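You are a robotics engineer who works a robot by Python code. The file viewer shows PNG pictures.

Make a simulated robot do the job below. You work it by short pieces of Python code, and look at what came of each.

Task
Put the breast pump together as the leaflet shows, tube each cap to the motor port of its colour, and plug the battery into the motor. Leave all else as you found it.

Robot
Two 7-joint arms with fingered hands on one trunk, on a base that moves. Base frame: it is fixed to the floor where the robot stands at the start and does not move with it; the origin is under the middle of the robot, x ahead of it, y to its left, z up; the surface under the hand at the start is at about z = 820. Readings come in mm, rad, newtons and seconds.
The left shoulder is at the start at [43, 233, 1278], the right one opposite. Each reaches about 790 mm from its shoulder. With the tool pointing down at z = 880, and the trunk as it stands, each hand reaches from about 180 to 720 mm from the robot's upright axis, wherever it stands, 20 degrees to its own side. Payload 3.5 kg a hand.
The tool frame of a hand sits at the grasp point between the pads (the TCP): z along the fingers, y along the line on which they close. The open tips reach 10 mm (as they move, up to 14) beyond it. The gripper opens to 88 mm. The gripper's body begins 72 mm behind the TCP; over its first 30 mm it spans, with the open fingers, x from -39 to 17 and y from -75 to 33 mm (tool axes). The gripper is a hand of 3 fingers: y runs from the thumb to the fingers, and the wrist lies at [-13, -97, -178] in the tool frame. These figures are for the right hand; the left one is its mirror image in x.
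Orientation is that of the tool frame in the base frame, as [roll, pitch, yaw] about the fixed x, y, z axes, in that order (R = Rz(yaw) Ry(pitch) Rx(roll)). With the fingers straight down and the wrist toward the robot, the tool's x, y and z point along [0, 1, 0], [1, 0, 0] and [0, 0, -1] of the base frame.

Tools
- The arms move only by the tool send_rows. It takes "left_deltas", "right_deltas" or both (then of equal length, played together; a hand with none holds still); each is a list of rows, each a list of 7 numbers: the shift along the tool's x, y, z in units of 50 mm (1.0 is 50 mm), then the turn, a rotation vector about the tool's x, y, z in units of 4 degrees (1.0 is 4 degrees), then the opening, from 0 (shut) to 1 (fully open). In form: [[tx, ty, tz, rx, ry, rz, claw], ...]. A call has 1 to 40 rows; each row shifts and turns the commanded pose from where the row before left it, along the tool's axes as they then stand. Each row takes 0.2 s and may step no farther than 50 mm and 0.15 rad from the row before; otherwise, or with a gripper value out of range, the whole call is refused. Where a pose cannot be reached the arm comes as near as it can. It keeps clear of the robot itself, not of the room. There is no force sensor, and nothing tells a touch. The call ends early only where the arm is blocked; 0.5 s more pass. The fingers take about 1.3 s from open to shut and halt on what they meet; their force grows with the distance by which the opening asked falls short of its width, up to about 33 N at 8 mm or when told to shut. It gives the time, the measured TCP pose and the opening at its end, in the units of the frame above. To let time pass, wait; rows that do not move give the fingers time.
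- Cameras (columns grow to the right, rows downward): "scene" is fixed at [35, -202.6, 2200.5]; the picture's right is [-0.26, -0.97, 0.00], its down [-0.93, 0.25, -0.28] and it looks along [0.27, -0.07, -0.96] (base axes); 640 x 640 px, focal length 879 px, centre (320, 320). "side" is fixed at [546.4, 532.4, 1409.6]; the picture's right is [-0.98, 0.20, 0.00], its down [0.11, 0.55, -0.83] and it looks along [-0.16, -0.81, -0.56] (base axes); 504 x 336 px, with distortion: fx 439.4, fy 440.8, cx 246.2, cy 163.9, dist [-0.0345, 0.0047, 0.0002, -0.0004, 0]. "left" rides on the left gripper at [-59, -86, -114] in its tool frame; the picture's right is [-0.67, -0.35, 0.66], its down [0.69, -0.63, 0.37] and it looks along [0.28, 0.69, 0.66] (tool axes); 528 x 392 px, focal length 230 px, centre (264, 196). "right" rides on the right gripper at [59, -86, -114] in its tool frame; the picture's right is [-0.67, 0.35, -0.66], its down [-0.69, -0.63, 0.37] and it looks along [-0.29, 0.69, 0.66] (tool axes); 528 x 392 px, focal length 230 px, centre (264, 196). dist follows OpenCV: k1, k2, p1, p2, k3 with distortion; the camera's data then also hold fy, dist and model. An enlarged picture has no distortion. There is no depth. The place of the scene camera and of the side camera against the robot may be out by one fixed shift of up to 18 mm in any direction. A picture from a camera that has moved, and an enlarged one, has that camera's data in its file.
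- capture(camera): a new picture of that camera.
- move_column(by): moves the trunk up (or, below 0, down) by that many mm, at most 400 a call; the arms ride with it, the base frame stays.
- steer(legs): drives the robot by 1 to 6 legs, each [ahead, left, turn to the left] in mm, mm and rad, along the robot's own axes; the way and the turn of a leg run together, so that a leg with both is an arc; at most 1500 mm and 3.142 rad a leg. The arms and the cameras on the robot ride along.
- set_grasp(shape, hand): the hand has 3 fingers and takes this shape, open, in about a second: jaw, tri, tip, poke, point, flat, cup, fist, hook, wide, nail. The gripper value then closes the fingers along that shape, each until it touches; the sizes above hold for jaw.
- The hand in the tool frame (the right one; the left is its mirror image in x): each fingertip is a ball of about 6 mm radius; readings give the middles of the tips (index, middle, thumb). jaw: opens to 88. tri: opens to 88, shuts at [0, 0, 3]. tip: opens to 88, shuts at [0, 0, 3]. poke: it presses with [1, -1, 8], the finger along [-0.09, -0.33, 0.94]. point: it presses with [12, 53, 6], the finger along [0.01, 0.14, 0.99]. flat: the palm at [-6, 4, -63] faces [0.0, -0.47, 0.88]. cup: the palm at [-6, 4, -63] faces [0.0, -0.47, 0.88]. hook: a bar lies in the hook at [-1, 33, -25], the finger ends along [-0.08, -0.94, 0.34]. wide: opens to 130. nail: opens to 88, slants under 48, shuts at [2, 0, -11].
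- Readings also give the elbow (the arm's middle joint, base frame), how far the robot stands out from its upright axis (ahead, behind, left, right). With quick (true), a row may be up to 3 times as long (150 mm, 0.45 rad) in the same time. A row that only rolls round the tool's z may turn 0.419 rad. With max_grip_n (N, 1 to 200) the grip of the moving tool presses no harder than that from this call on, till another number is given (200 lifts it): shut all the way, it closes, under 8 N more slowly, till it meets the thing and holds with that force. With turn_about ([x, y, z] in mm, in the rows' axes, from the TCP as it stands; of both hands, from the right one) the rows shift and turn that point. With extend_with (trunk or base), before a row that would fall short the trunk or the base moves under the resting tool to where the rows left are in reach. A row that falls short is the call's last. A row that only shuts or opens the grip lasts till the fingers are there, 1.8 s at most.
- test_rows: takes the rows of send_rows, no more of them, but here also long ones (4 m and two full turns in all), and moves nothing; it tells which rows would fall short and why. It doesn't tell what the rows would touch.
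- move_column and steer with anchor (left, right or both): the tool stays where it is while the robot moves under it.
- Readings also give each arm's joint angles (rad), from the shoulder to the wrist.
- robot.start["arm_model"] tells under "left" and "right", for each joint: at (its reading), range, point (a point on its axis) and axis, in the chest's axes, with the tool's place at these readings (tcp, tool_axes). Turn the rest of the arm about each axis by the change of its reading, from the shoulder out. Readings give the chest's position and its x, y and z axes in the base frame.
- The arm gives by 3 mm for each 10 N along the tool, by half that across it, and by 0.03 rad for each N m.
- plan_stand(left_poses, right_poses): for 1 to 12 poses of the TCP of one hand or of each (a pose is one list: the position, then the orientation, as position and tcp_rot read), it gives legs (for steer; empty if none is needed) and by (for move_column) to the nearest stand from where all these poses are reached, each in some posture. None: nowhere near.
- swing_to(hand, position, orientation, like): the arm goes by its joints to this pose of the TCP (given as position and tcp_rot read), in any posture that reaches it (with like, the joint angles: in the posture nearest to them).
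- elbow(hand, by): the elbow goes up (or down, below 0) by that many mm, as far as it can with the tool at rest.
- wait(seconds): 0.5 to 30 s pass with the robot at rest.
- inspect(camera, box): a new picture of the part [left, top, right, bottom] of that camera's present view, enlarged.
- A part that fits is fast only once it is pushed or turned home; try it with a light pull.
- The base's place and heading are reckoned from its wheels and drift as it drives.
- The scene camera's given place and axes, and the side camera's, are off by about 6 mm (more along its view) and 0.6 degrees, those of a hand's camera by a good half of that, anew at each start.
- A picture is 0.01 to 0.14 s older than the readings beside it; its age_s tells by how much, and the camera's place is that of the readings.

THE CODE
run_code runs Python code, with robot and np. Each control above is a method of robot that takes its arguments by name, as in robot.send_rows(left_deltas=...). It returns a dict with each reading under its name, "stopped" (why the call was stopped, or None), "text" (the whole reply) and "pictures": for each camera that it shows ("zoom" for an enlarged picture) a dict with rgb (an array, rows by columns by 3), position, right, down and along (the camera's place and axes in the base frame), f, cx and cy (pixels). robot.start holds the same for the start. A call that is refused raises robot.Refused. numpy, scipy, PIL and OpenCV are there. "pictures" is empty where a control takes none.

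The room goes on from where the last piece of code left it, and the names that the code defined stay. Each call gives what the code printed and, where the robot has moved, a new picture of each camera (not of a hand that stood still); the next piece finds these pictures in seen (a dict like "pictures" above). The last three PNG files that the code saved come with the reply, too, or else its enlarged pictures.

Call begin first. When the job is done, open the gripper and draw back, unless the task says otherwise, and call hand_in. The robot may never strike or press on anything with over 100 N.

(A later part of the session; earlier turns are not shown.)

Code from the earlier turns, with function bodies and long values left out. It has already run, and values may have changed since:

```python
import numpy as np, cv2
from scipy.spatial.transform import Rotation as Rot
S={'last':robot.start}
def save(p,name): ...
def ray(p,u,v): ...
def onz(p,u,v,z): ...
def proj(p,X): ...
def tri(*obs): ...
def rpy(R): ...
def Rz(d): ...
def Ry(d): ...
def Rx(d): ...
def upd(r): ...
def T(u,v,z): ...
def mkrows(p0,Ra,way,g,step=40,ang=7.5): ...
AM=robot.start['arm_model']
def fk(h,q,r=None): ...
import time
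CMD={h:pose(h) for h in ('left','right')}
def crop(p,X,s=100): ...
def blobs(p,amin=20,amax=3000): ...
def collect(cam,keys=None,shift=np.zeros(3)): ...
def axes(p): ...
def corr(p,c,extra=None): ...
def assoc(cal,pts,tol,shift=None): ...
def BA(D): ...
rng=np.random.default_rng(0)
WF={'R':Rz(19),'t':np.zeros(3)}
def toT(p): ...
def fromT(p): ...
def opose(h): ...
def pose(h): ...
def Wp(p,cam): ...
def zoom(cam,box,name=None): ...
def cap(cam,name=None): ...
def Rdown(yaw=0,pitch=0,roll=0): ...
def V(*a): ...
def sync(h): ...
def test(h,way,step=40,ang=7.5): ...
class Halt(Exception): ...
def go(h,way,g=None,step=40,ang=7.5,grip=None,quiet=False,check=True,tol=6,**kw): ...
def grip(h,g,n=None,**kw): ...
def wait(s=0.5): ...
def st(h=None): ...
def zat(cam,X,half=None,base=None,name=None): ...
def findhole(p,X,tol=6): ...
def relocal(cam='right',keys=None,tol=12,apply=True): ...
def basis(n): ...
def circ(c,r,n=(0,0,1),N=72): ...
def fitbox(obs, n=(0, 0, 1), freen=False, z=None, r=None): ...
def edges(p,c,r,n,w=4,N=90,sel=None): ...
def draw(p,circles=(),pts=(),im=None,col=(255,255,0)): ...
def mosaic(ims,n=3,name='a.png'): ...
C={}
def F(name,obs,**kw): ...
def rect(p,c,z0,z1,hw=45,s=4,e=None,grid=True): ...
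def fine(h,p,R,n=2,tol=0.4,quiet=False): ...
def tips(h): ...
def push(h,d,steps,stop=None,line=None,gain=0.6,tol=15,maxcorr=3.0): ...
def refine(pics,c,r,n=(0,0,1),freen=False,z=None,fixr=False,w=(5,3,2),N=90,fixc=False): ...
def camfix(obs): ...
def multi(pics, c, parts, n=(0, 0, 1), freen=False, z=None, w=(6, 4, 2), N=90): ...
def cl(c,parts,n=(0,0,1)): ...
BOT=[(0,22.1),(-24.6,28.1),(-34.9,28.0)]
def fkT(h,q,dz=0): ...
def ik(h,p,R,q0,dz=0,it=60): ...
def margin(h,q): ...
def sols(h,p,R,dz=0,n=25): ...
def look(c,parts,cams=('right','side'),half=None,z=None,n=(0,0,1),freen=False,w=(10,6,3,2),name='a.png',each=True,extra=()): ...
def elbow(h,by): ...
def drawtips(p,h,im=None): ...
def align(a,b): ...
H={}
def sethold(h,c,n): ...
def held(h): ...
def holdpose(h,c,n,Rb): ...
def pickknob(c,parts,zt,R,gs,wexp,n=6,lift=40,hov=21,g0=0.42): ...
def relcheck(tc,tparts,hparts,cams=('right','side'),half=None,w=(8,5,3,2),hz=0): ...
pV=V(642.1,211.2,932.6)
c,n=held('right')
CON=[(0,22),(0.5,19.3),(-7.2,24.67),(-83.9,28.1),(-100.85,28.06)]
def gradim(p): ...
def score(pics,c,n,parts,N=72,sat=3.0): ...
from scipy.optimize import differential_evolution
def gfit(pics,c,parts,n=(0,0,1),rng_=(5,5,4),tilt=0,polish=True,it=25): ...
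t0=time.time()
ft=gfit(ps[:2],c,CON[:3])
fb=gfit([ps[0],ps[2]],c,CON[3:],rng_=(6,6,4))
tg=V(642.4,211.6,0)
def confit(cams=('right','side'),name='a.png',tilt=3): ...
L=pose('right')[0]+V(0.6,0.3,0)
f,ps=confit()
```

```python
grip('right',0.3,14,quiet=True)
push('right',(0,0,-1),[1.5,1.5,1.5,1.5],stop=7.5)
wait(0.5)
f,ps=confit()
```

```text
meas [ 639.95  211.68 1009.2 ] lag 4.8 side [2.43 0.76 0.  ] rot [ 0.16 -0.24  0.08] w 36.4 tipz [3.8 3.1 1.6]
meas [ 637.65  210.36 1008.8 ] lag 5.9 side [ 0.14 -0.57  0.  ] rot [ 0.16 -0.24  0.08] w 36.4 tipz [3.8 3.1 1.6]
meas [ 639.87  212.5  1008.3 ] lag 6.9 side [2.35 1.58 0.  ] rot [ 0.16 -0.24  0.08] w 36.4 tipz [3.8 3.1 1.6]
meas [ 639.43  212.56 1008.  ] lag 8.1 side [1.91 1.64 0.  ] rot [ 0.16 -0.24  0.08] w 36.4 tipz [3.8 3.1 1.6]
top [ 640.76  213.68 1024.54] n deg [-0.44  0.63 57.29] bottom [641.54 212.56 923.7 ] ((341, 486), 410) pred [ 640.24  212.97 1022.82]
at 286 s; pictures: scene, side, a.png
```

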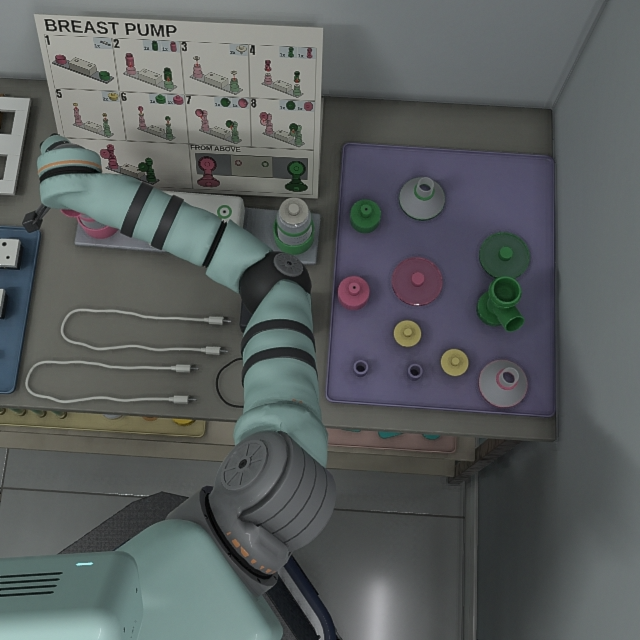

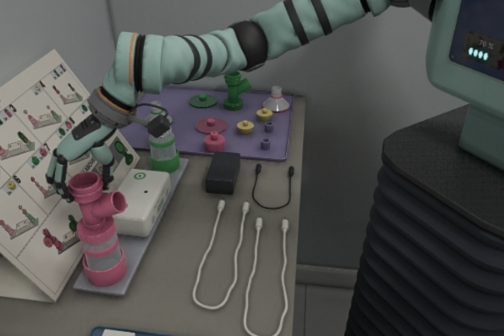

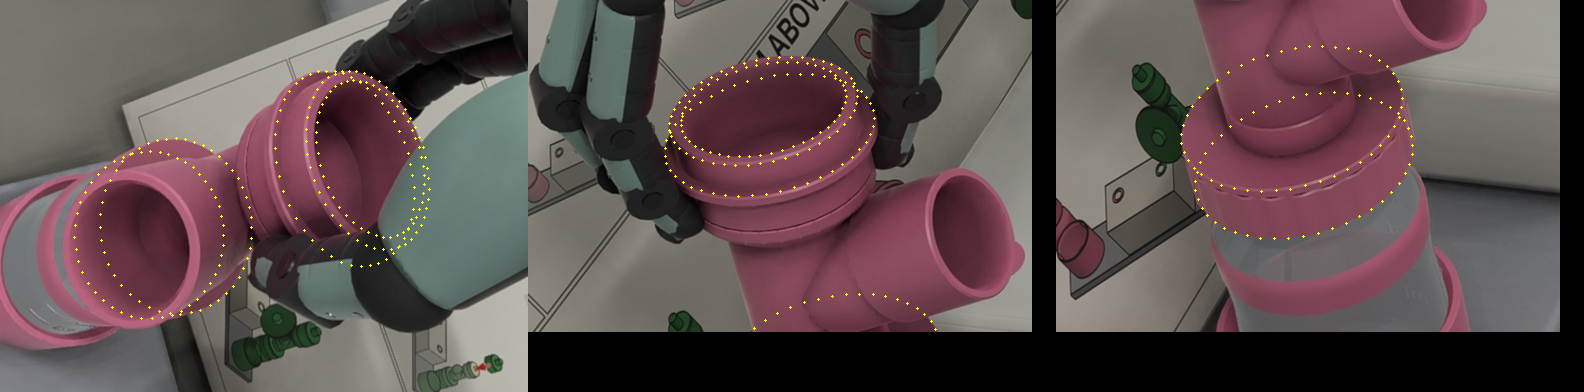

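```python
push('right',(0,0,1),[4,4])
grip('right',0.3,10,quiet=True)
bs=cap('side'); a=zat('side',V(642,212,905),34,bs)
push('right',(0,0,1),[3,3],stop=3)
d=zat('side',V(642,212,905),34,bs)
cs=cl(V(642.5,212,930.5),BOT[1:])
mosaic([draw(a,cs),draw(d,cs)])
```

```text
meas [ 639.16  211.51 1007.9 ] lag -4.0 side [1.64 0.59 0.  ] rot [ 0.24 -0.25  0.03] w 36.4 tipz [3.8 3.1 1.6]
meas [ 640.04  211.4  1009.1 ] lag -1.2 side [2.53 0.47 0.  ] rot [ 0.06 -0.1   0.01] w 36.0 tipz [3.8 3.1 1.6]
meas [ 638.34  211.44 1009.8 ] lag 1.1 side [0.82 0.52 0.  ] rot [ 0.06 -0.1   0.01] w 37.0 tipz [2.9 2.9 2.5]
meas [ 638.02  211.12 1014.4 ] lag -0.5 side [0.51 0.2  0.  ] rot [0. 0. 0.] w 37.0 tipz [2.9 2.9 2.5]
at 290 s; pictures: scene, right, side, a.png
```

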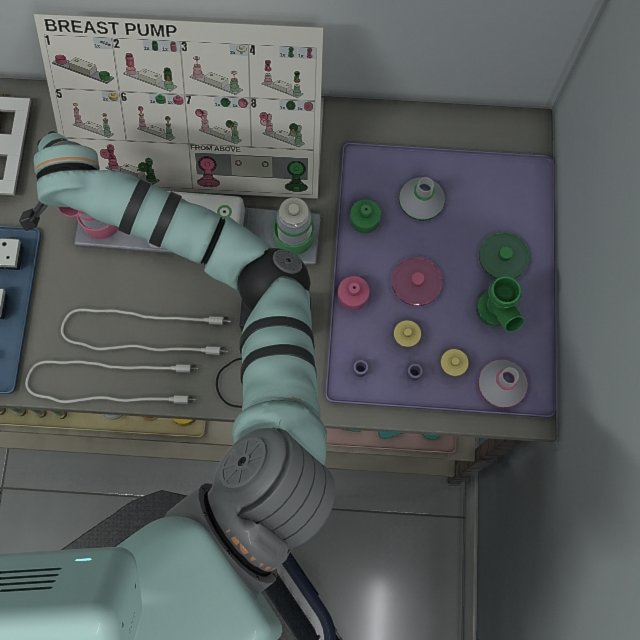

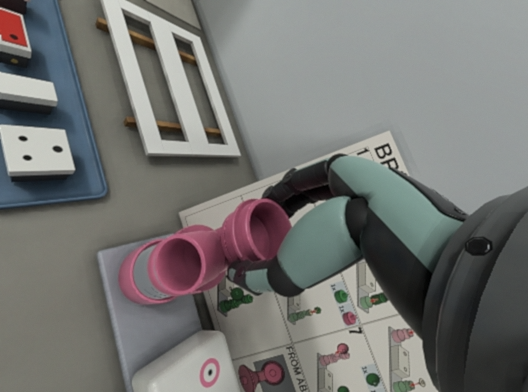

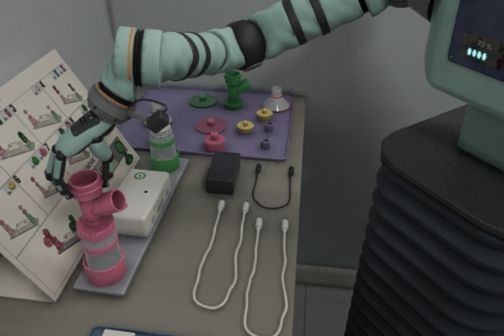

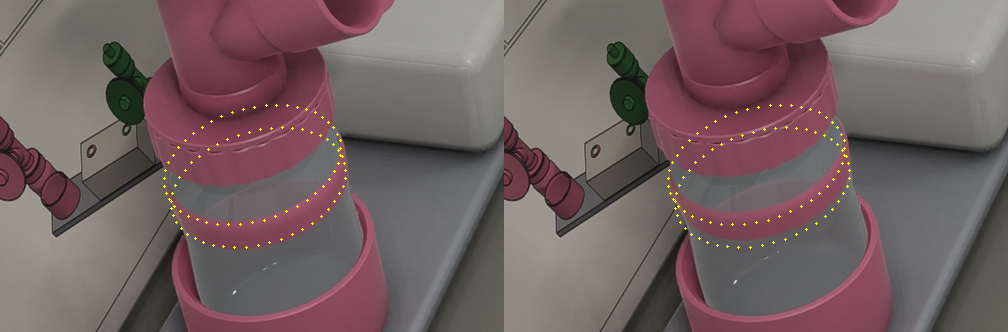

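```python
push('right',(0,0,-1),[4,2,2],stop=2.5)
def turn(h,c,deg,dz=0,ax=(0,0,1),step=4,quiet=False):
    p,R=CMD[h]; n=int(np.ceil(abs(deg)/step)); ax=np.array(ax,float); way=[]
    for i in range(1,n+1):
        Q=Rot.from_rotvec(ax*np.radians(deg*i/n)).as_matrix(); way.append((c+Q@(p-c)+ax*dz*i/n,Q@R))
    return go(h,way,tol=15,quiet=quiet)
bs=cap('side'); a=zat('side',V(640,205,885),28,bs); a2=zat('scene',V(635,205,885)); a3=zat('right',V(620,212,880),33)
ax=CMD['right'][0]+CMD['right'][1]@H['right'][0]
turn('right',ax,-25)
d=zat('side',V(640,205,885),28,bs); d2=zat('scene',V(635,205,885)); d3=zat('right',V(620,212,880),33)
mosaic([a,a2['rgb'][120:520,80:560],a3,d,d2['rgb'][120:520,80:560],d3],3)
```

```text
meas [ 638.74  211.79 1011.9 ] lag 2.0 side [1.23 0.87 0.  ] rot [ 0.06 -0.1   0.01] w 37.0 tipz [2.9 2.9 1.7]
meas [ 638.78  211.07 1009.  ] lag 1.1 side [1.27 0.14 0.  ] rot [ 0.06 -0.1   0.01] w 37.0 tipz [2.9 2.9 1.7]
meas [ 638.48  209.8  1009.1 ] lag 3.2 side [ 0.97 -1.13  0.  ] rot [ 0.14 -0.11  0.07] w 36.9 tipz [2.9 2.9 1.7]
right [ 637.14  213.67 1008.8 ] err [-0.19  1.65  2.9 ] rot [0.41 0.   0.2 ] w 36.9 elb [ 436.  -68. 1112.]
at 293 s; pictures: scene, right, side, a.png
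```

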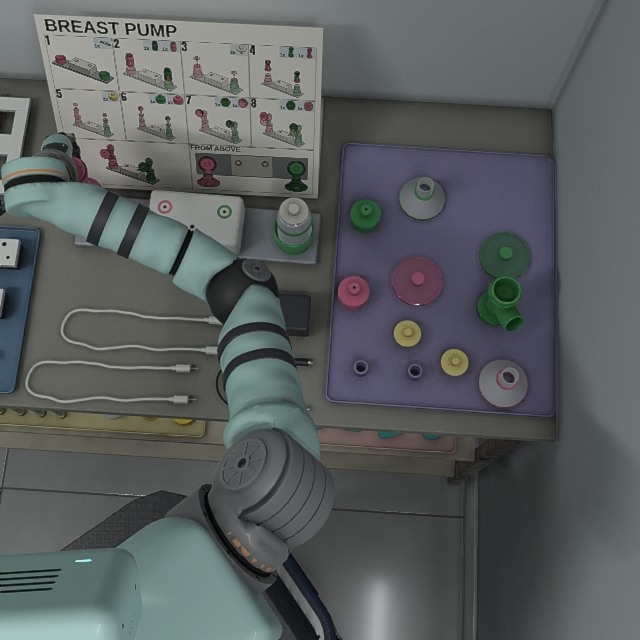

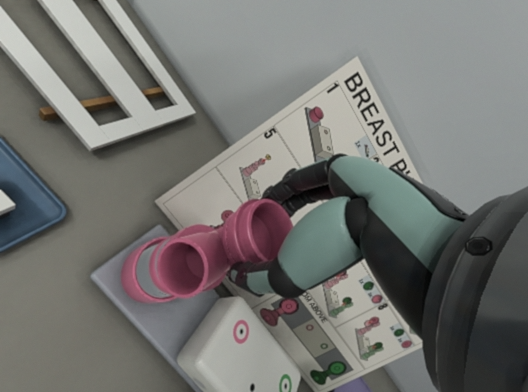

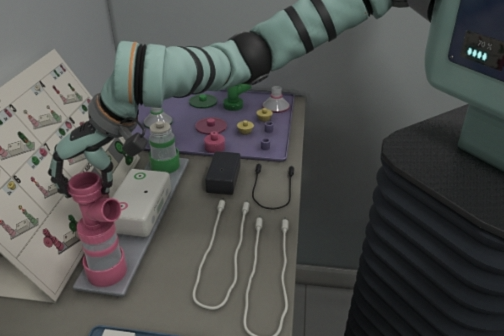

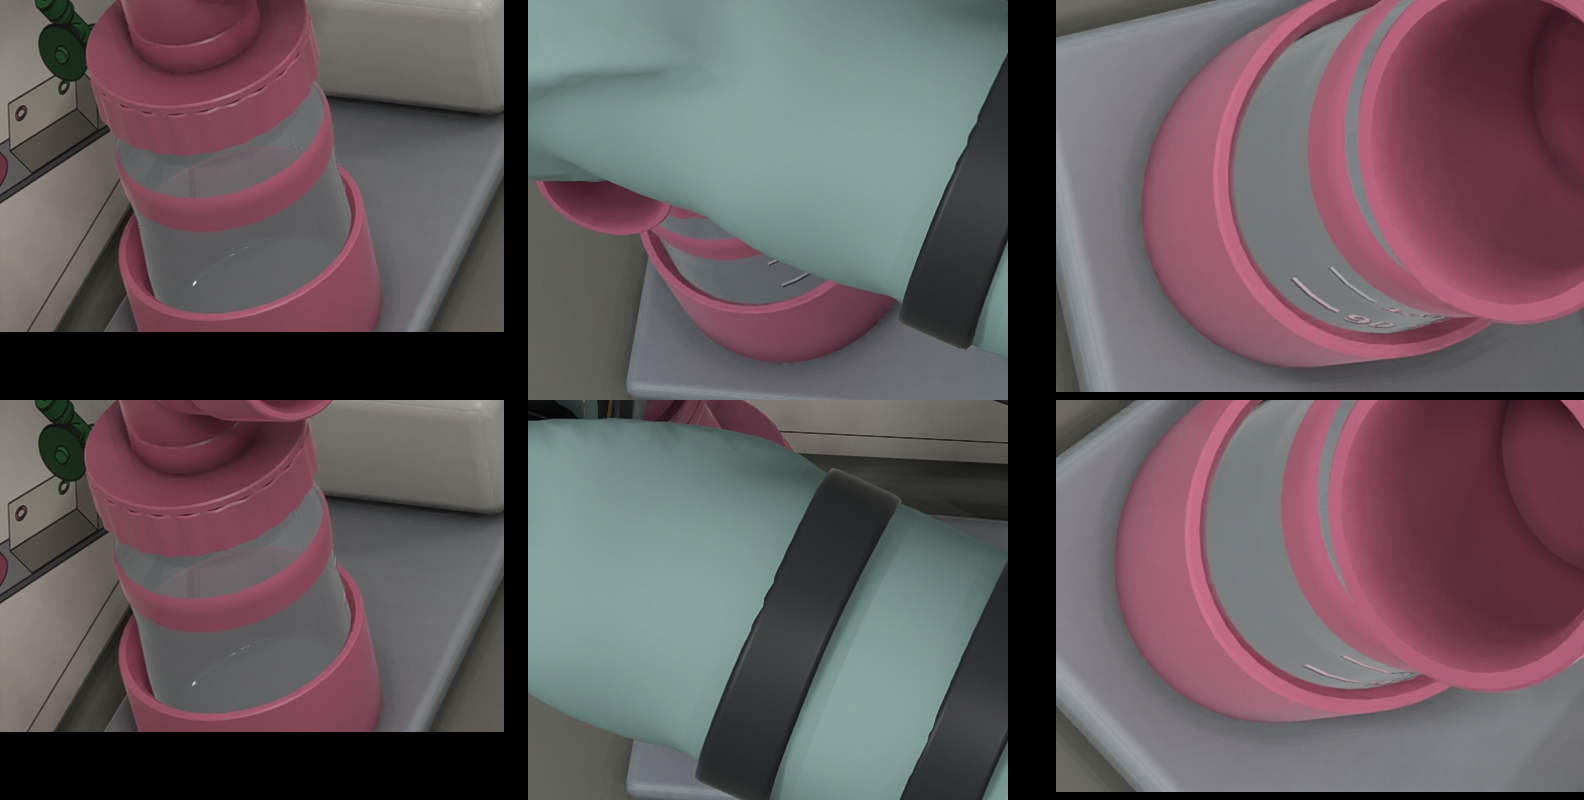

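```python
def oncyl(p,u,v,c,r):
    o,d=ray(p,u,v); a=d[:2]@d[:2]; q=o[:2]-c[:2]; b=q@d[:2]; D=b*b-a*(q@q-r*r)
    X=o+d*(-b-np.sqrt(max(D,0)))/a; return np.degrees(np.arctan2(X[1]-c[1],X[0]-c[0]))%360,X[2]
print(oncyl(a3,239,279,V(641.5,212.5,0),28),oncyl(d3,249,265,V(641.5,212.5,0),28))
print(oncyl(a3,281,307,V(641.5,212.5,0),28),oncyl(d3,287,280,V(641.5,212.5,0),28))
print([l for l in S['last']['text'].split('\n') if 'allow' in l])
def gapz(p,c):
    # skirt's lower edge against the band, in one side picture
    b=gfit([p],V(c[0],c[1],930.5),BOT[1:],rng_=(4,4,0)); 
    zs=np.arange(1016,1028,0.1); sc_=[score([p],V(b[0][0],b[0][1],z),V(0,0,1),CON[3:],N=180) for z in zs]
    return b[0],zs[int(np.argmax(sc_))]
print(gapz(a,pV),gapz(d,pV))
print(test('right',(None,Rz(-35)@CMD['right'][1])))
```

```text
(np.float64(205.6779667014487), np.float64(872.2370467936028)) (np.float64(198.24893356626342), np.float64(869.8308594694763))
(np.float64(222.26332911521314), np.float64(873.3117449128703)) (np.float64(216.0401131838722), np.float64(865.6889405990421))
["right joints allow a turn about the tool's z of: [1.222, -1.92]"]
(array([640.94, 212.47, 930.5 ]), np.float64(1024.400000000002)) (array([641.21, 212.68, 930.5 ]), np.float64(1025.000000000002))
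every row is in reach
at 293 s; pictures: scene, side
```

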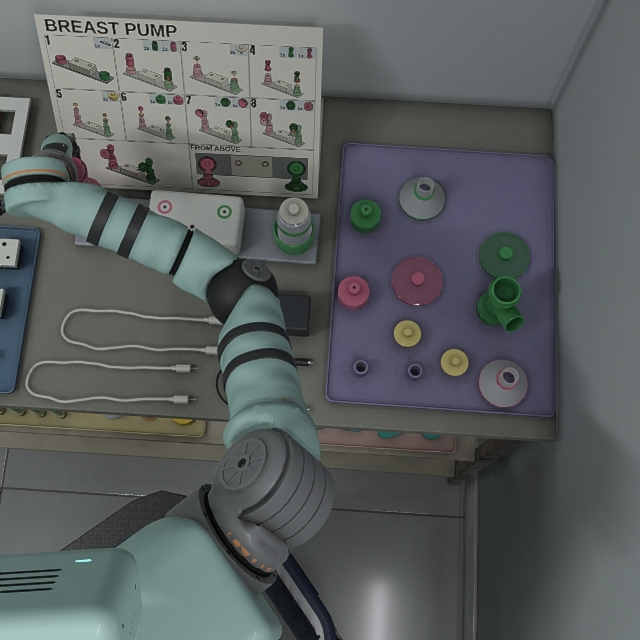

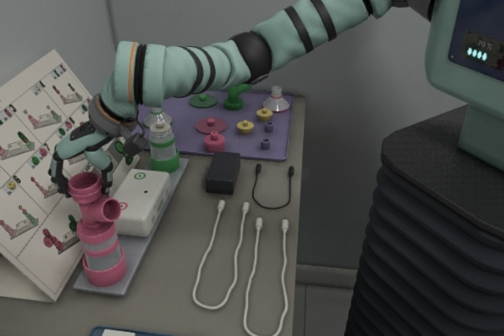

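```python
turn('right',ax,-35,dz=-0.4)
e=zat('side',V(640,205,885),28,bs); e3=zat('right',V(620,212,880),33)
print(gapz(e,pV))
mosaic([a,d,e,a3,d3,e3],3)
```

```text
right [ 636.89  213.16 1009.2 ] err [-0.98 -0.32  3.7 ] rot [-0.1   0.31  0.34] w 36.9 elb [ 412.   10. 1125.]
(array([641.23, 213.6 , 930.5 ]), np.float64(1024.5000000000018))
at 296 s; pictures: scene, right, side, a.png
```

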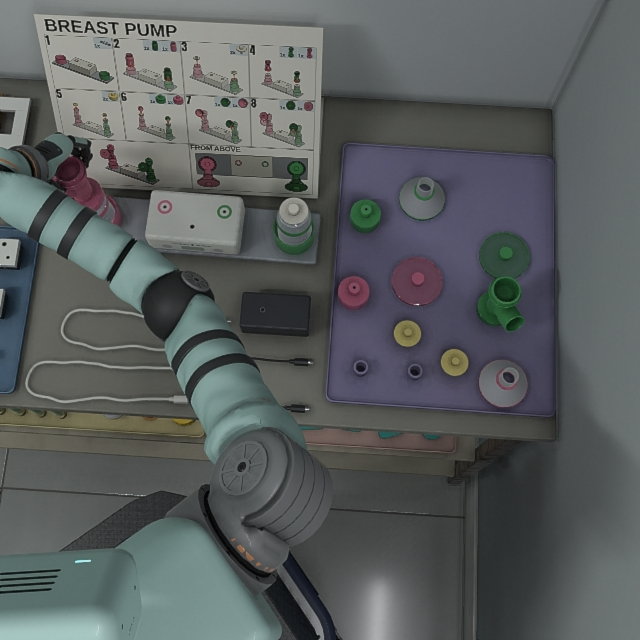

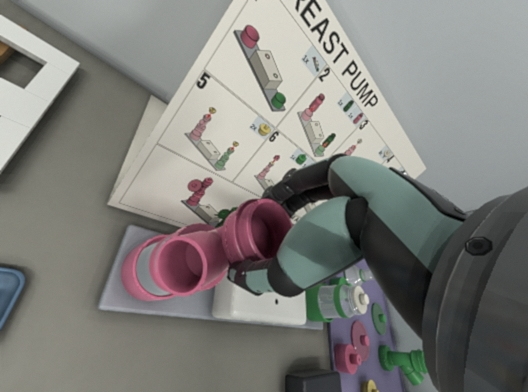

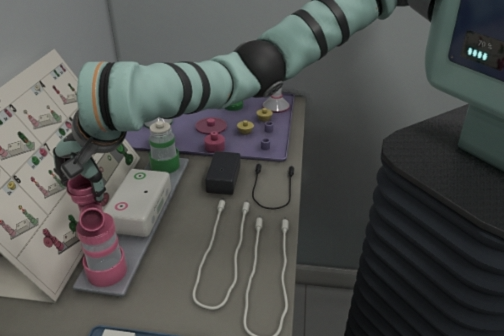

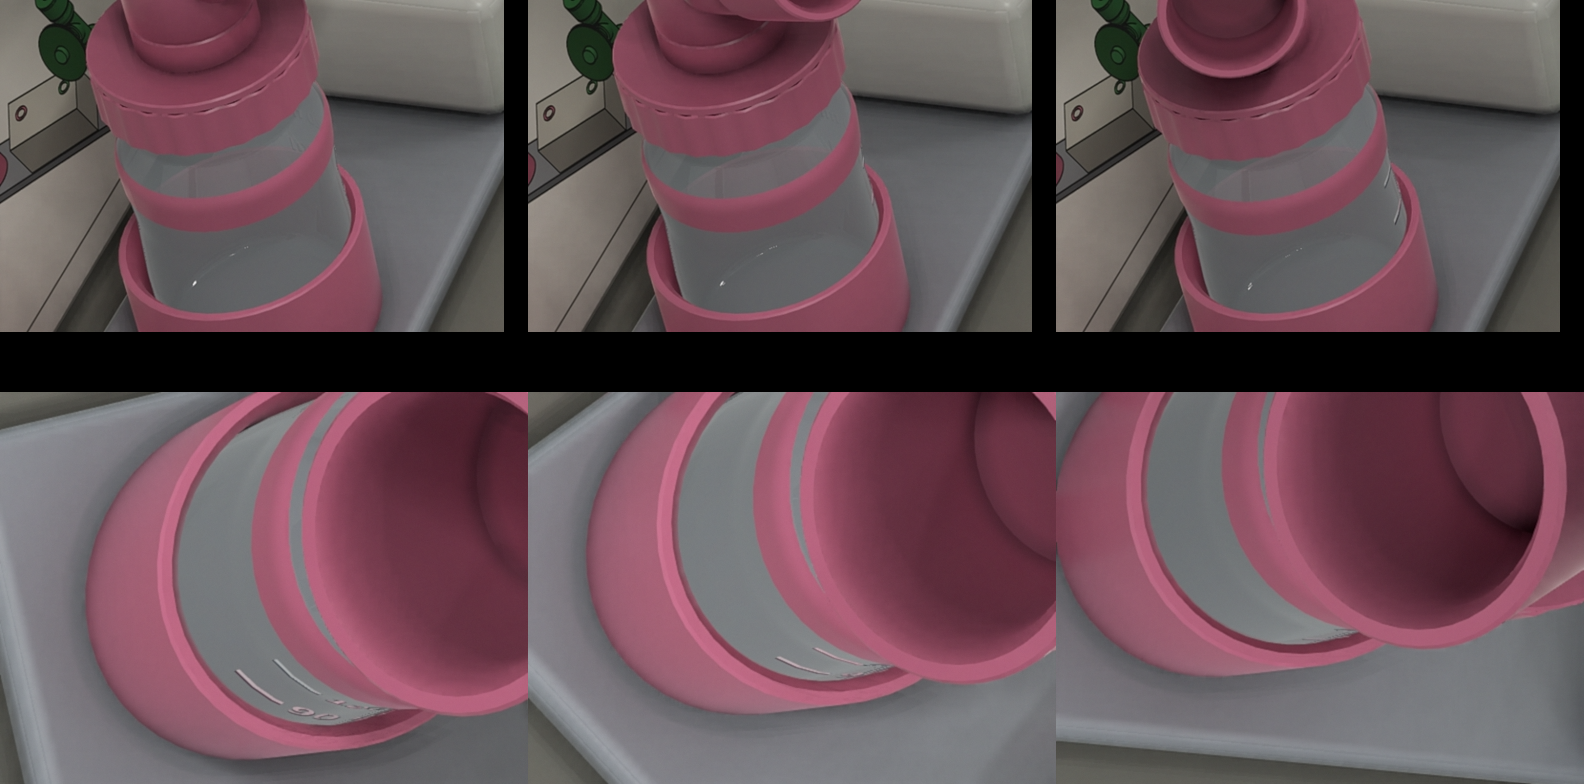

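```python
LO=V(704.3,280.1,825.3); ex=V(709.55,-144.31,824.55)-LO; ex/=np.linalg.norm(ex); ey=V(861.44,-142.06,1084.17)-V(709.55,-144.31,824.55); ey-=ex*(ey@ex); ey/=np.linalg.norm(ey)
def leaf(p,x0,x1,y0,y1,s=8):
    xs=np.arange(x0,x1,1/s); ys=np.arange(y1,y0,-1/s); X=LO+xs[None,:,None]*ex+ys[:,None,None]*ey
    uv=proj(p,X.reshape(-1,3)).reshape(len(ys),len(xs),2).astype(np.float32)-0.5
    im=cv2.remap(p['rgb'],uv[...,0],uv[...,1],cv2.INTER_CUBIC); return np.clip(255*(im/200.)**0.7,0,255).astype(np.uint8)
X=LO+ex*120+ey*45
s1=zat('scene',X); r1=zat('right',LO+ex*80+ey*50,33)
mosaic([leaf(s1,55,165,5,90,8),leaf(r1,55,130,5,90,8)],2)
```

```text
at 296 s; pictures: a.png
```

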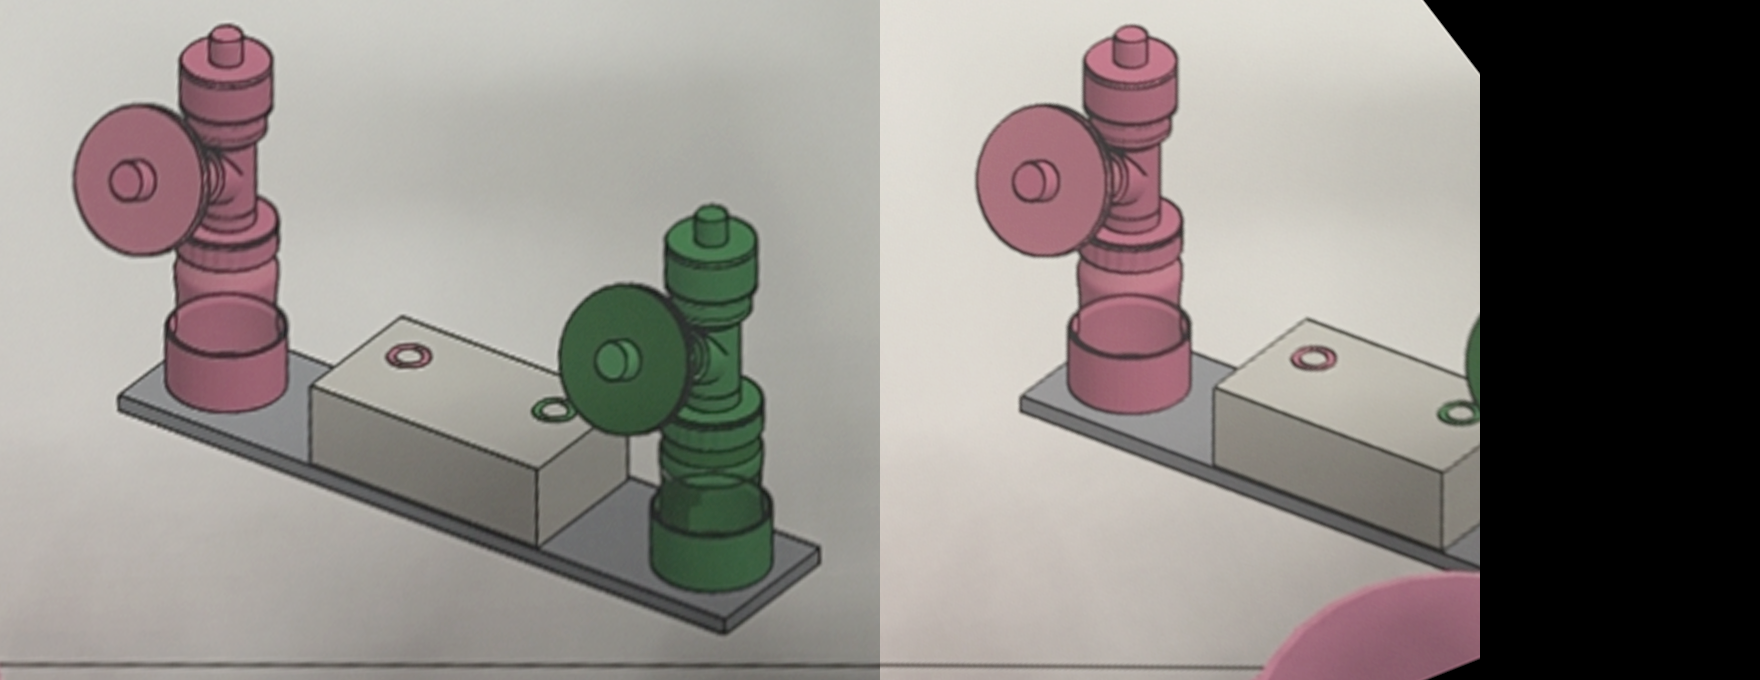

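```python
push('right',(0,0,1),[3])
grip('right',0.5,quiet=True); grip('right',0.68,quiet=True)
go('right',(CMD['right'][0]+V(0,0,60),None),step=15)
go('right',(V(560,120,1100),Rdown(30)))
def chestT(u,v,phi,dz):
    Rb=Rz(phi); k=-dz/60
    return V(u,v,0)+Rb@V(-16+15*k,0,1254+dz), Rb@Ry(2.5+2.8*k)
def fkc(h,q,ch):
    p,R,pts,axs=fk(h,q,{'chest axes':ch[1].T,'chest position':ch[0]}); return p,R,pts,axs
def chestnow():
    r=S['last']; return toT(r['chest position']),WF['R']@np.array(r['chest axes']).T
def ikc(h,p,R,q0,ch,it=40):
    lo,hi=np.array(AM[h]['range']).T; q=np.array(q0,float)
    for i in range(it):
        pp,RR,pts,axs=fkc(h,q,ch); e=np.r_[(p-pp)/300,Rot.from_matrix(R@RR.T).as_rotvec()]
        if np.linalg.norm(e)<1e-3: return q
        J=np.vstack([np.cross(axs,pp-pts).T/300,axs.T]); dq=J.T@np.linalg.solve(J@J.T+1e-3*np.eye(6),e)
        q=np.clip(q+dq*min(1,0.5/np.abs(dq).max()),lo,hi)
def best(h,p,R,ch,n=8):
    lo,hi=np.array(AM[h]['range']).T; o=[]
    for i in range(n):
        q=ikc(h,p,R,lo+(hi-lo)*(0.2+0.6*rng.random(7)),ch,30)
        if q is not None: o.append(q)
    return sorted(o,key=lambda q:-margin(h,q))
def Rside(psi,tilt):  # left hand, camera up, tool z heading psi, tilted down
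    z=Rz(psi)@Ry(tilt)@V(1,0,0); y=Rz(psi)@V(0,1,0); return np.array([np.cross(y,z),y,z]).T
def shoulder(h,ch): return ch[0]+ch[1]@V(37,232 if h=='left' else -232,18)
def wrist(h,p,R): return p+R@V(13 if h=='left' else -13,-97,-178)
print(chestnow(),S['last']['robot x, y, heading'],toT(S['last']['robot x, y, heading'][:2]+[0]))
for name,B in(('pink',V(642,212,0)),('green',V(636,-111,0))):
  for (u,v,ph,dz) in [(0,33,39,0),(20,100,15,0),(20,100,15,-100),(20,150,10,-100),(20,80,10,-100),(20,60,15,-100),(20,80,0,-100),(20,60,20,-150)]:
    ch=chestT(u,v,ph,dz)
    dl=np.linalg.norm(wrist('left',B+V(0,0,888),Rside(-45,28))-shoulder('left',ch))
    dr=[np.linalg.norm(wrist('right',B+V(0,0,1007),Rdown(y))-shoulder('right',ch)) for y in(-20,30,90)]
    print(name,(u,v,ph,dz),'left',round(dl),'right',np.round(dr),'elbow bound',round(shoulder('right',ch)[1]-305))
```

```text
meas [ 638.22  213.3  1008.8 ] lag -0.3 side [ 0.35 -0.17  0.  ] rot [-0.15  0.2   0.35] w 36.9 tipz [3.4 2.9 2.2]
right [ 639.    213.79 1069.8 ] err [1.13 0.31 1.3 ] rot [0.05 0.23 0.34] w 59.2 elb [ 410.   24. 1143.]
right [ 558.91  118.93 1099.2 ] err [-1.09 -1.07 -0.8 ] rot [0.37 0.04 0.12] w 59.2 elb [ 415. -124. 1070.]
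(array([ -11.15,   18.29, 1255.8 ]), array([[ 0.78, -0.63,  0.03],
       [ 0.63,  0.78,  0.03],
       [-0.04, -0.  ,  1.  ]])) [7.1, 30.4, 0.345] [-2.04 32.57  0.  ]
pink (0, 33, 39, 0) left 665 right [537. 500. 558.] elbow bound -439
pink (20, 100, 15, 0) left 573 right [574. 543. 607.] elbow bound -423
pink (20, 100, 15, -100) left 503 right [544. 512. 575.] elbow bound -417
pink (20, 150, 10, -100) left 495 right [534. 509. 578.] elbow bound -375
pink (20, 80, 10, -100) left 482 right [576. 543. 604.] elbow bound -445
pink (20, 60, 15, -100) left 498 right [570. 534. 592.] elbow bound -457
pink (20, 80, 0, -100) left 445 right [614. 583. 645.] elbow bound -457
pink (20, 60, 20, -150) left 487 right [542. 505. 563.] elbow bound -442
green (0, 33, 39, 0) left 720 right [389. 406. 499.] elbow bound -439
green (20, 100, 15, 0) left 688 right [448. 468. 562.] elbow bound -423
green (20, 100, 15, -100) left 634 right [415. 437. 532.] elbow bound -417
green (20, 150, 10, -100) left 653 right [434. 462. 559.] elbow bound -375
green (20, 80, 10, -100) left 607 right [436. 452. 546.] elbow bound -445
green (20, 60, 15, -100) left 610 right [419. 433. 526.] elbow bound -457
green (20, 80, 0, -100) left 576 right [477. 491. 584.] elbow bound -457
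green (20, 60, 20, -150) left 602 right [393. 409. 502.] elbow bound -442
at 302 s; pictures: scene, right, side
```

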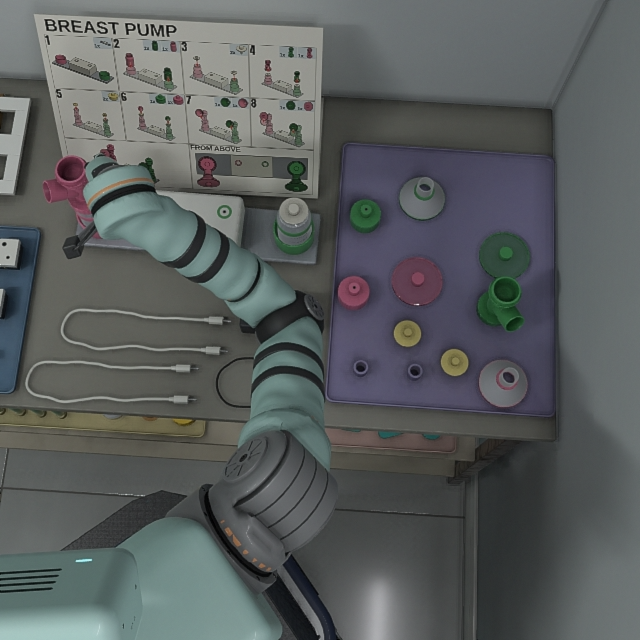

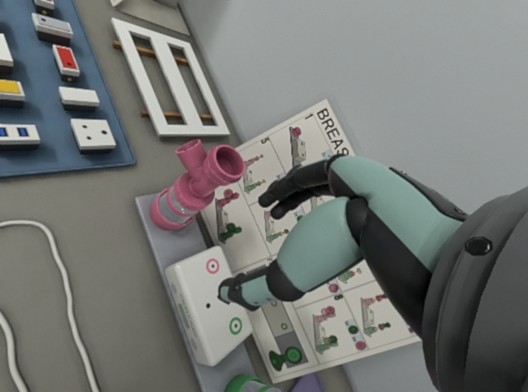

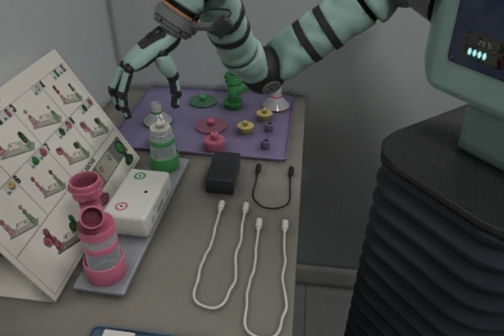

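```python
elbow('right',150)
c=C['gconn_top'][0]; R=Rdown(-15)
go('right',[(V(560,-150,1090),Rdown(10)),(V(560,-400,1030),R),(V(c[0],c[1],975),R)],g=0.75); st('right')
print(test('right',(V(c[0],c[1],911),R)))
fs,ps=look(c,CON[:3])
```

```text
right [ 561.39  119.69 1100.1 ] x [-0.5   0.87  0.01] y [0.87 0.5  0.  ] z [-0.    0.01 -1.  ] w 59.2 J [ 0.88  1.21 -0.62  2.04  1.49 -1.79  1.62] el [ 465. -223. 1214.]
right [ 532.06 -445.26  973.7 ] err [ 0.29 -2.96 -1.3 ] rot [-0.01 -0.03  0.32] w 64.7 elb [ 258. -401. 1377.]
right [ 532.06 -445.26  973.7 ] x [0.25 0.97 0.  ] y [ 0.97 -0.25  0.  ] z [ 0. -0. -1.] w 64.7 J [ 1.18  2.34 -2.27  1.81  0.4  -0.15  1.9 ] el [ 258. -401. 1377.]
right hand would fall short: row 2 (row 2: joint 3 at its end (1 is at the shoulder); short by 18.0 mm and 0.0 rad; another posture of the arm reaches the last pose; with extend_with the robot looks for a place from which the rows are in reach)
  right [ 531.27 -441.41  924.99] d [-0.51  0.89  0.  ] (57, 106)
  side [ 531.55 -442.79  924.99] d [-0.22 -0.49  0.  ] (181, 217)
at 307 s; pictures: scene, right, side, a.png
```

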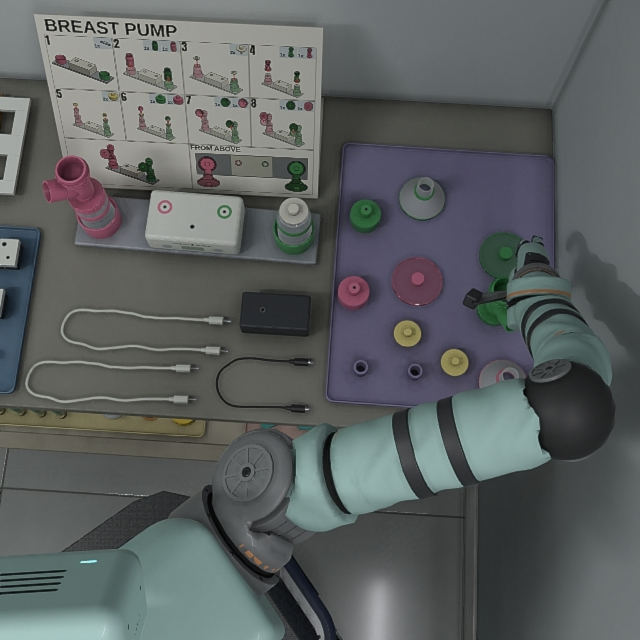

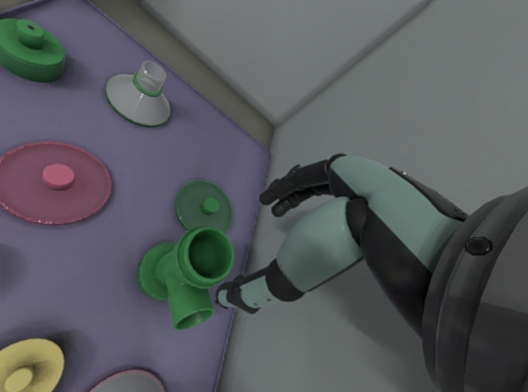

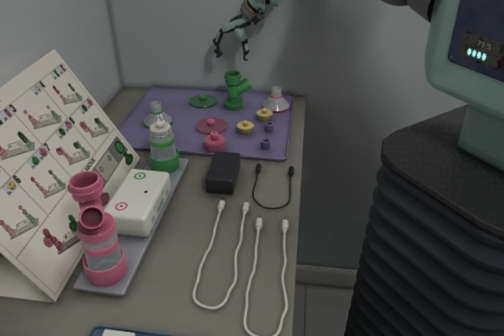

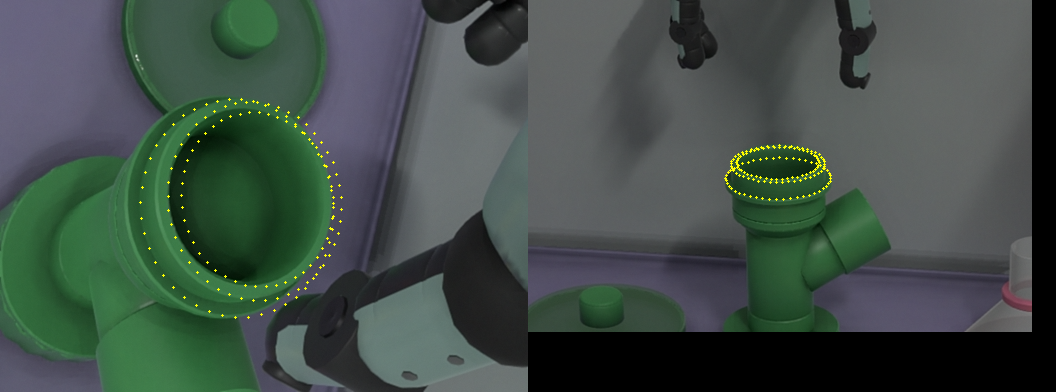

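```python
go('right',[(V(560,-400,1030),R),(V(640,-250,1060),Rdown(0))]); st('right')
elbow('right',-250)
print(test('right',[(V(560,-400,1030),R),(V(c[0],c[1],975),R),(V(c[0],c[1],911),R)]))
```

```text
right [ 641.18 -253.61 1059.1 ] err [ 1.18 -3.61 -0.9 ] rot [-0.11  0.21  0.04] w 64.7 elb [ 350. -290. 1451.]
right [ 641.18 -253.61 1059.1 ] x [-0.  1. -0.] y [ 1.  0. -0.] z [-0. -0. -1.] w 64.7 J [-0.16  2.37 -0.74  1.88  1.25 -0.15  1.49] el [ 350. -290. 1451.]
right [ 638.98 -254.9  1060.5 ] x [-0.  1. -0.] y [ 1.  0. -0.] z [-0. -0. -1.] w 64.7 J [ 2.06  2.3  -2.29  1.89  1.39 -0.99  1.1 ] el [ 298. -405. 1303.]
right hand would fall short: row 9 (row 9: joint 3 at its end (1 is at the shoulder); short by 28.0 mm and 0.0 rad; another posture of the arm reaches the last pose; with extend_with the robot looks for a place from which the rows are in reach)
at 312 s; pictures: scene, right, side
```

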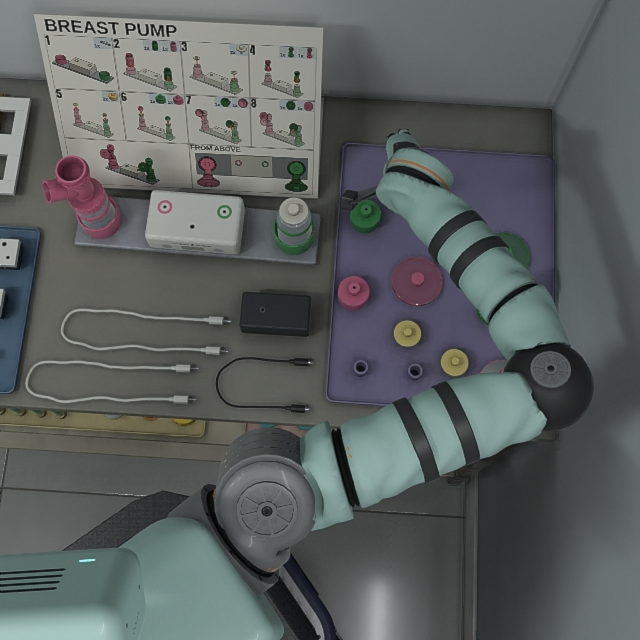

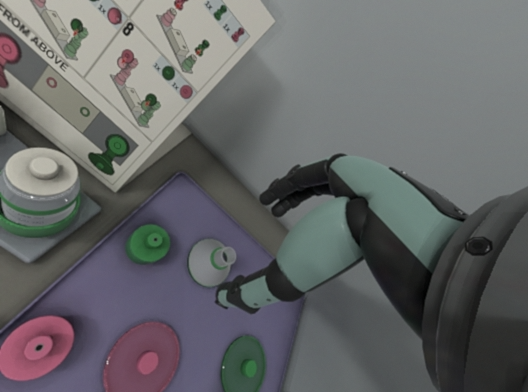

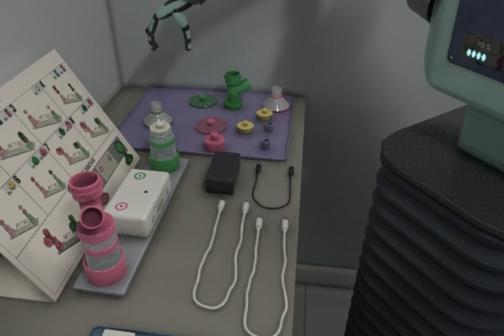

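```python
ch=chestnow()
for nm,(p,R_) in [('target',(V(c[0],c[1],911),R)),('here',(V(640,-250,1060),Rdown(0))),('mid',(V(600,-60,1100),Rdown(20)))]:
    print(nm)
    for q in best('right',p,R_,ch,30)[:8]: print('  ',q.round(2),round(margin('right',q),2),fkc('right',q,ch)[2][3].round(0))
```

```text
target
   [-0.28  0.41  1.2   1.74  1.04 -1.59  0.34] 0.78 [ 189. -310. 1000.]
   [-0.24  0.39  1.24  1.74  1.03 -1.62  0.31] 0.78 [ 195. -302.  995.]
   [-0.22  0.38  1.26  1.74  1.02 -1.64  0.3 ] 0.78 [ 199. -296.  992.]
   [-0.18  0.37  1.29  1.74  1.   -1.67  0.27] 0.77 [ 206. -287.  989.]
   [-0.18  0.37  1.3   1.74  1.   -1.67  0.27] 0.77 [ 206. -287.  989.]
   [-0.05  0.34  1.42  1.74  0.95 -1.76  0.17] 0.74 [ 231. -258.  980.]
   [ 0.4   0.37  1.84  1.74  0.67 -1.92 -0.24] 0.73 [ 332. -176.  999.]
   [ 0.41  0.37  1.84  1.74  0.66 -1.92 -0.25] 0.72 [ 334. -175. 1000.]
here
   [-0.46  1.25  0.64  1.86  1.41 -1.49  1.1 ] 0.66 [ 301. -409. 1186.]
   [-0.32  1.12  0.66  1.86  1.39 -1.67  1.07] 0.65 [ 304. -393. 1144.]
   [-0.13  0.93  0.73  1.87  1.36 -1.92  1.01] 0.64 [ 314. -353. 1089.]
   [ 0.06  0.75  0.83  1.88  1.29 -2.16  0.93] 0.63 [ 330. -299. 1049.]
   [ 0.11  0.71  0.86  1.89  1.27 -2.21  0.9 ] 0.63 [ 334. -284. 1041.]
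   [-0.53  1.3   0.64  1.85  1.42 -1.42  1.11] 0.62 [ 301. -414. 1204.]
   [ 1.35  0.35  1.81  1.91 -0.16 -1.87 -0.68] 0.61 [ 444.    4. 1200.]
   [ 1.21  0.32  1.69  1.91  0.03 -2.02 -0.47] 0.6 [ 436.   -8. 1158.]
mid
   [-0.52  1.94  0.4   2.04 -2.18  1.01 -2.33] 0.47 [ 372. -342. 1358.]
   [-0.51  1.94  0.39  2.04 -2.18  1.01 -2.33] 0.47 [ 372. -342. 1358.]
   [-0.35  1.95  0.23  2.05 -2.17  1.01 -2.32] 0.46 [ 372. -342. 1359.]
   [-0.05  1.81  0.02  2.07  1.52 -1.17  1.35] 0.44 [ 376. -354. 1323.]
   [-0.    1.64  0.09  2.08  1.53 -1.37  1.34] 0.44 [ 380. -360. 1275.]
   [-0.    1.63  0.09  2.08  1.53 -1.38  1.34] 0.44 [ 381. -360. 1272.]
   [ 0.1   1.33  0.2   2.08  1.54 -1.74  1.32] 0.43 [ 385. -346. 1188.]
   [ 0.16  1.16  0.26  2.09  1.55 -1.95  1.32] 0.43 [ 386. -325. 1144.]
at 312 s; pictures: none, as the robot has not moved
```

```python
elbow('right',200)
go('right',(V(600,-60,1100),Rdown(20))); st('right')
elbow('right',float(1180-toT(S['last']['right_elbow'])[2]))
print(test('right',[(V(560,-400,1030),R),(V(c[0],c[1],975),R),(V(c[0],c[1],911),R)]))
```

```text
right [ 640.1  -253.24 1060.7 ] x [-0.  1. -0.] y [ 1.  0. -0.] z [-0. -0. -1.] w 64.7 J [-0.13  2.35 -0.75  1.88  1.26 -0.18  1.46] el [ 348. -295. 1449.]
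right [ 600.16  -57.61 1098.3 ] err [ 0.16  2.39 -1.7 ] rot [-0.43  0.18 -0.25] w 64.7 elb [ 363. -288. 1436.]
right [ 600.16  -57.61 1098.3 ] x [-0.34  0.94 -0.01] y [ 0.94  0.34 -0.01] z [-0.   -0.01 -1.  ] w 64.7 J [-0.23  2.28 -0.1   2.07  1.46 -0.63  1.43] el [ 363. -288. 1436.]
right [ 599.81  -57.52 1098.5 ] x [-0.34  0.94 -0.  ] y [ 0.94  0.34 -0.  ] z [-0. -0. -1.] w 64.7 J [-0.24  1.98  0.1   2.07  1.49 -0.97  1.38] el [ 372. -336. 1368.]
every row is in reach
at 317 s; pictures: scene, right, side
```

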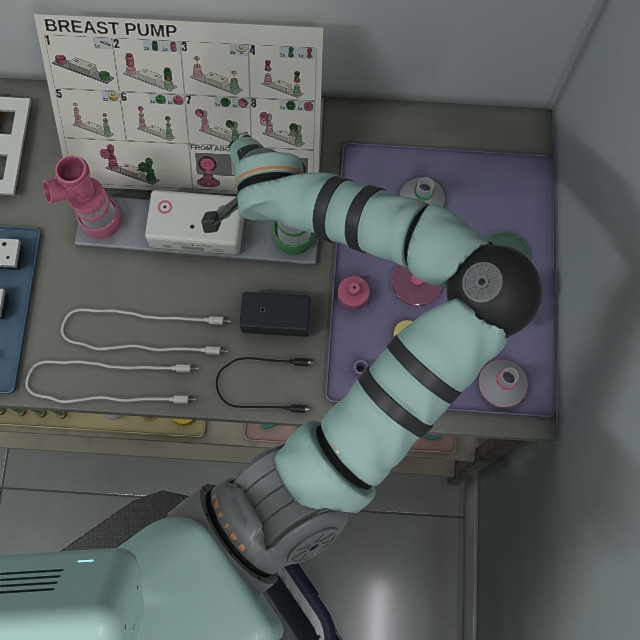

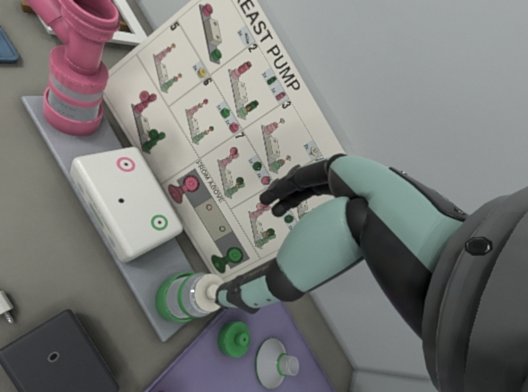

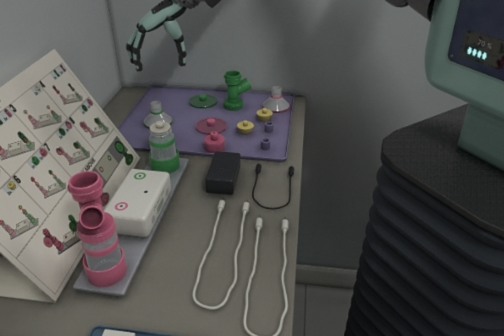

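```python
elbow('right',-150)
go('right',[(V(560,-400,1030),R),(V(c[0],c[1],975),R)]); st('right')
t=V(531.4,-441.6,911)
go('right',(t+V(0,0,20),R),step=15); fine('right',t,R,n=1)
for g in (0.6,0.52,0.46,0.36):
    r=grip('right',g,6,quiet=True); print(g,r['right_width'],tips('right').tolist())
r=grip('right',0.33,10,quiet=True); print(r['right_width'],tips('right').tolist())
p,R=pose('right'); H['right']=(V(0,1,p[2]-925.2),V(0,0,-1))
go('right',(CMD['right'][0]+V(0,0,20),None),step=5); print(S['last']['right_width'],tips('right').tolist())
f,ps=confit(tilt=6)
```

```text
right [ 599.52  -56.99 1097.6 ] x [-0.34  0.94 -0.  ] y [ 0.94  0.34 -0.  ] z [-0. -0. -1.] w 64.7 J [-0.24  1.98  0.1   2.07  1.49 -0.97  1.38] el [ 372. -336. 1368.]
right [ 533.67 -442.9   976.3 ] err [ 1.9 -0.6  1.3] rot [ 0.16 -0.08  0.49] w 64.7 elb [ 147. -427. 1136.]
right [ 533.67 -442.9   976.3 ] x [0.25 0.97 0.  ] y [ 0.97 -0.25  0.  ] z [ 0.  0. -1.] w 64.7 J [-0.81  0.78  0.94  1.81  1.28 -1.26  0.73] el [ 147. -427. 1136.]
right [ 535.41 -440.6   932.2 ] err [4.01 1.   1.2 ] rot [ 0.27 -0.11  0.49] w 64.7 elb [ 151. -413. 1112.]
fine right [ 529.74 -442.25  910.5 ] err [-1.66 -0.65 -0.5 ] rot [-0.19 -0.04 -0.26] elb [ 148. -410. 1097.]
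0.6 52.2 [[8.3, 32.4, 3.2], [-6.9, 31.6, 2.9], [0.1, -32.8, 3.3]]
0.52 44.9 [[7.3, 28.1, 3.5], [-7.5, 28.6, 3.6], [-0.4, -29.0, 3.0]]
0.46 39.9 [[6.4, 26.9, 3.1], [-6.9, 25.8, 3.3], [0.3, -26.3, 1.7]]
0.36 38.3 [[6.9, 25.6, 2.9], [-6.6, 24.0, 3.0], [0.3, -26.3, 1.7]]
37.5 [[8.1, 26.0, 2.4], [-6.6, 24.0, 3.0], [1.0, -25.0, 2.3]]
right [ 531.2  -442.17  928.7 ] err [ 1.45  0.08 -1.8 ] rot [0.   0.   0.06] w 37.2 elb [ 148. -415. 1111.]
37.2 [[6.8, 26.5, 2.9], [-6.6, 24.0, 3.0], [1.0, -25.0, 2.3]]
top [ 532.47 -439.35  946.78] n deg [ 1.14 -2.11 57.25] bottom [ 530.47 -435.64  846.01] ((421, 529), 437) pred [ 532.15 -442.38  943.5 ]
at 328 s; pictures: scene, right, side, a.png
```

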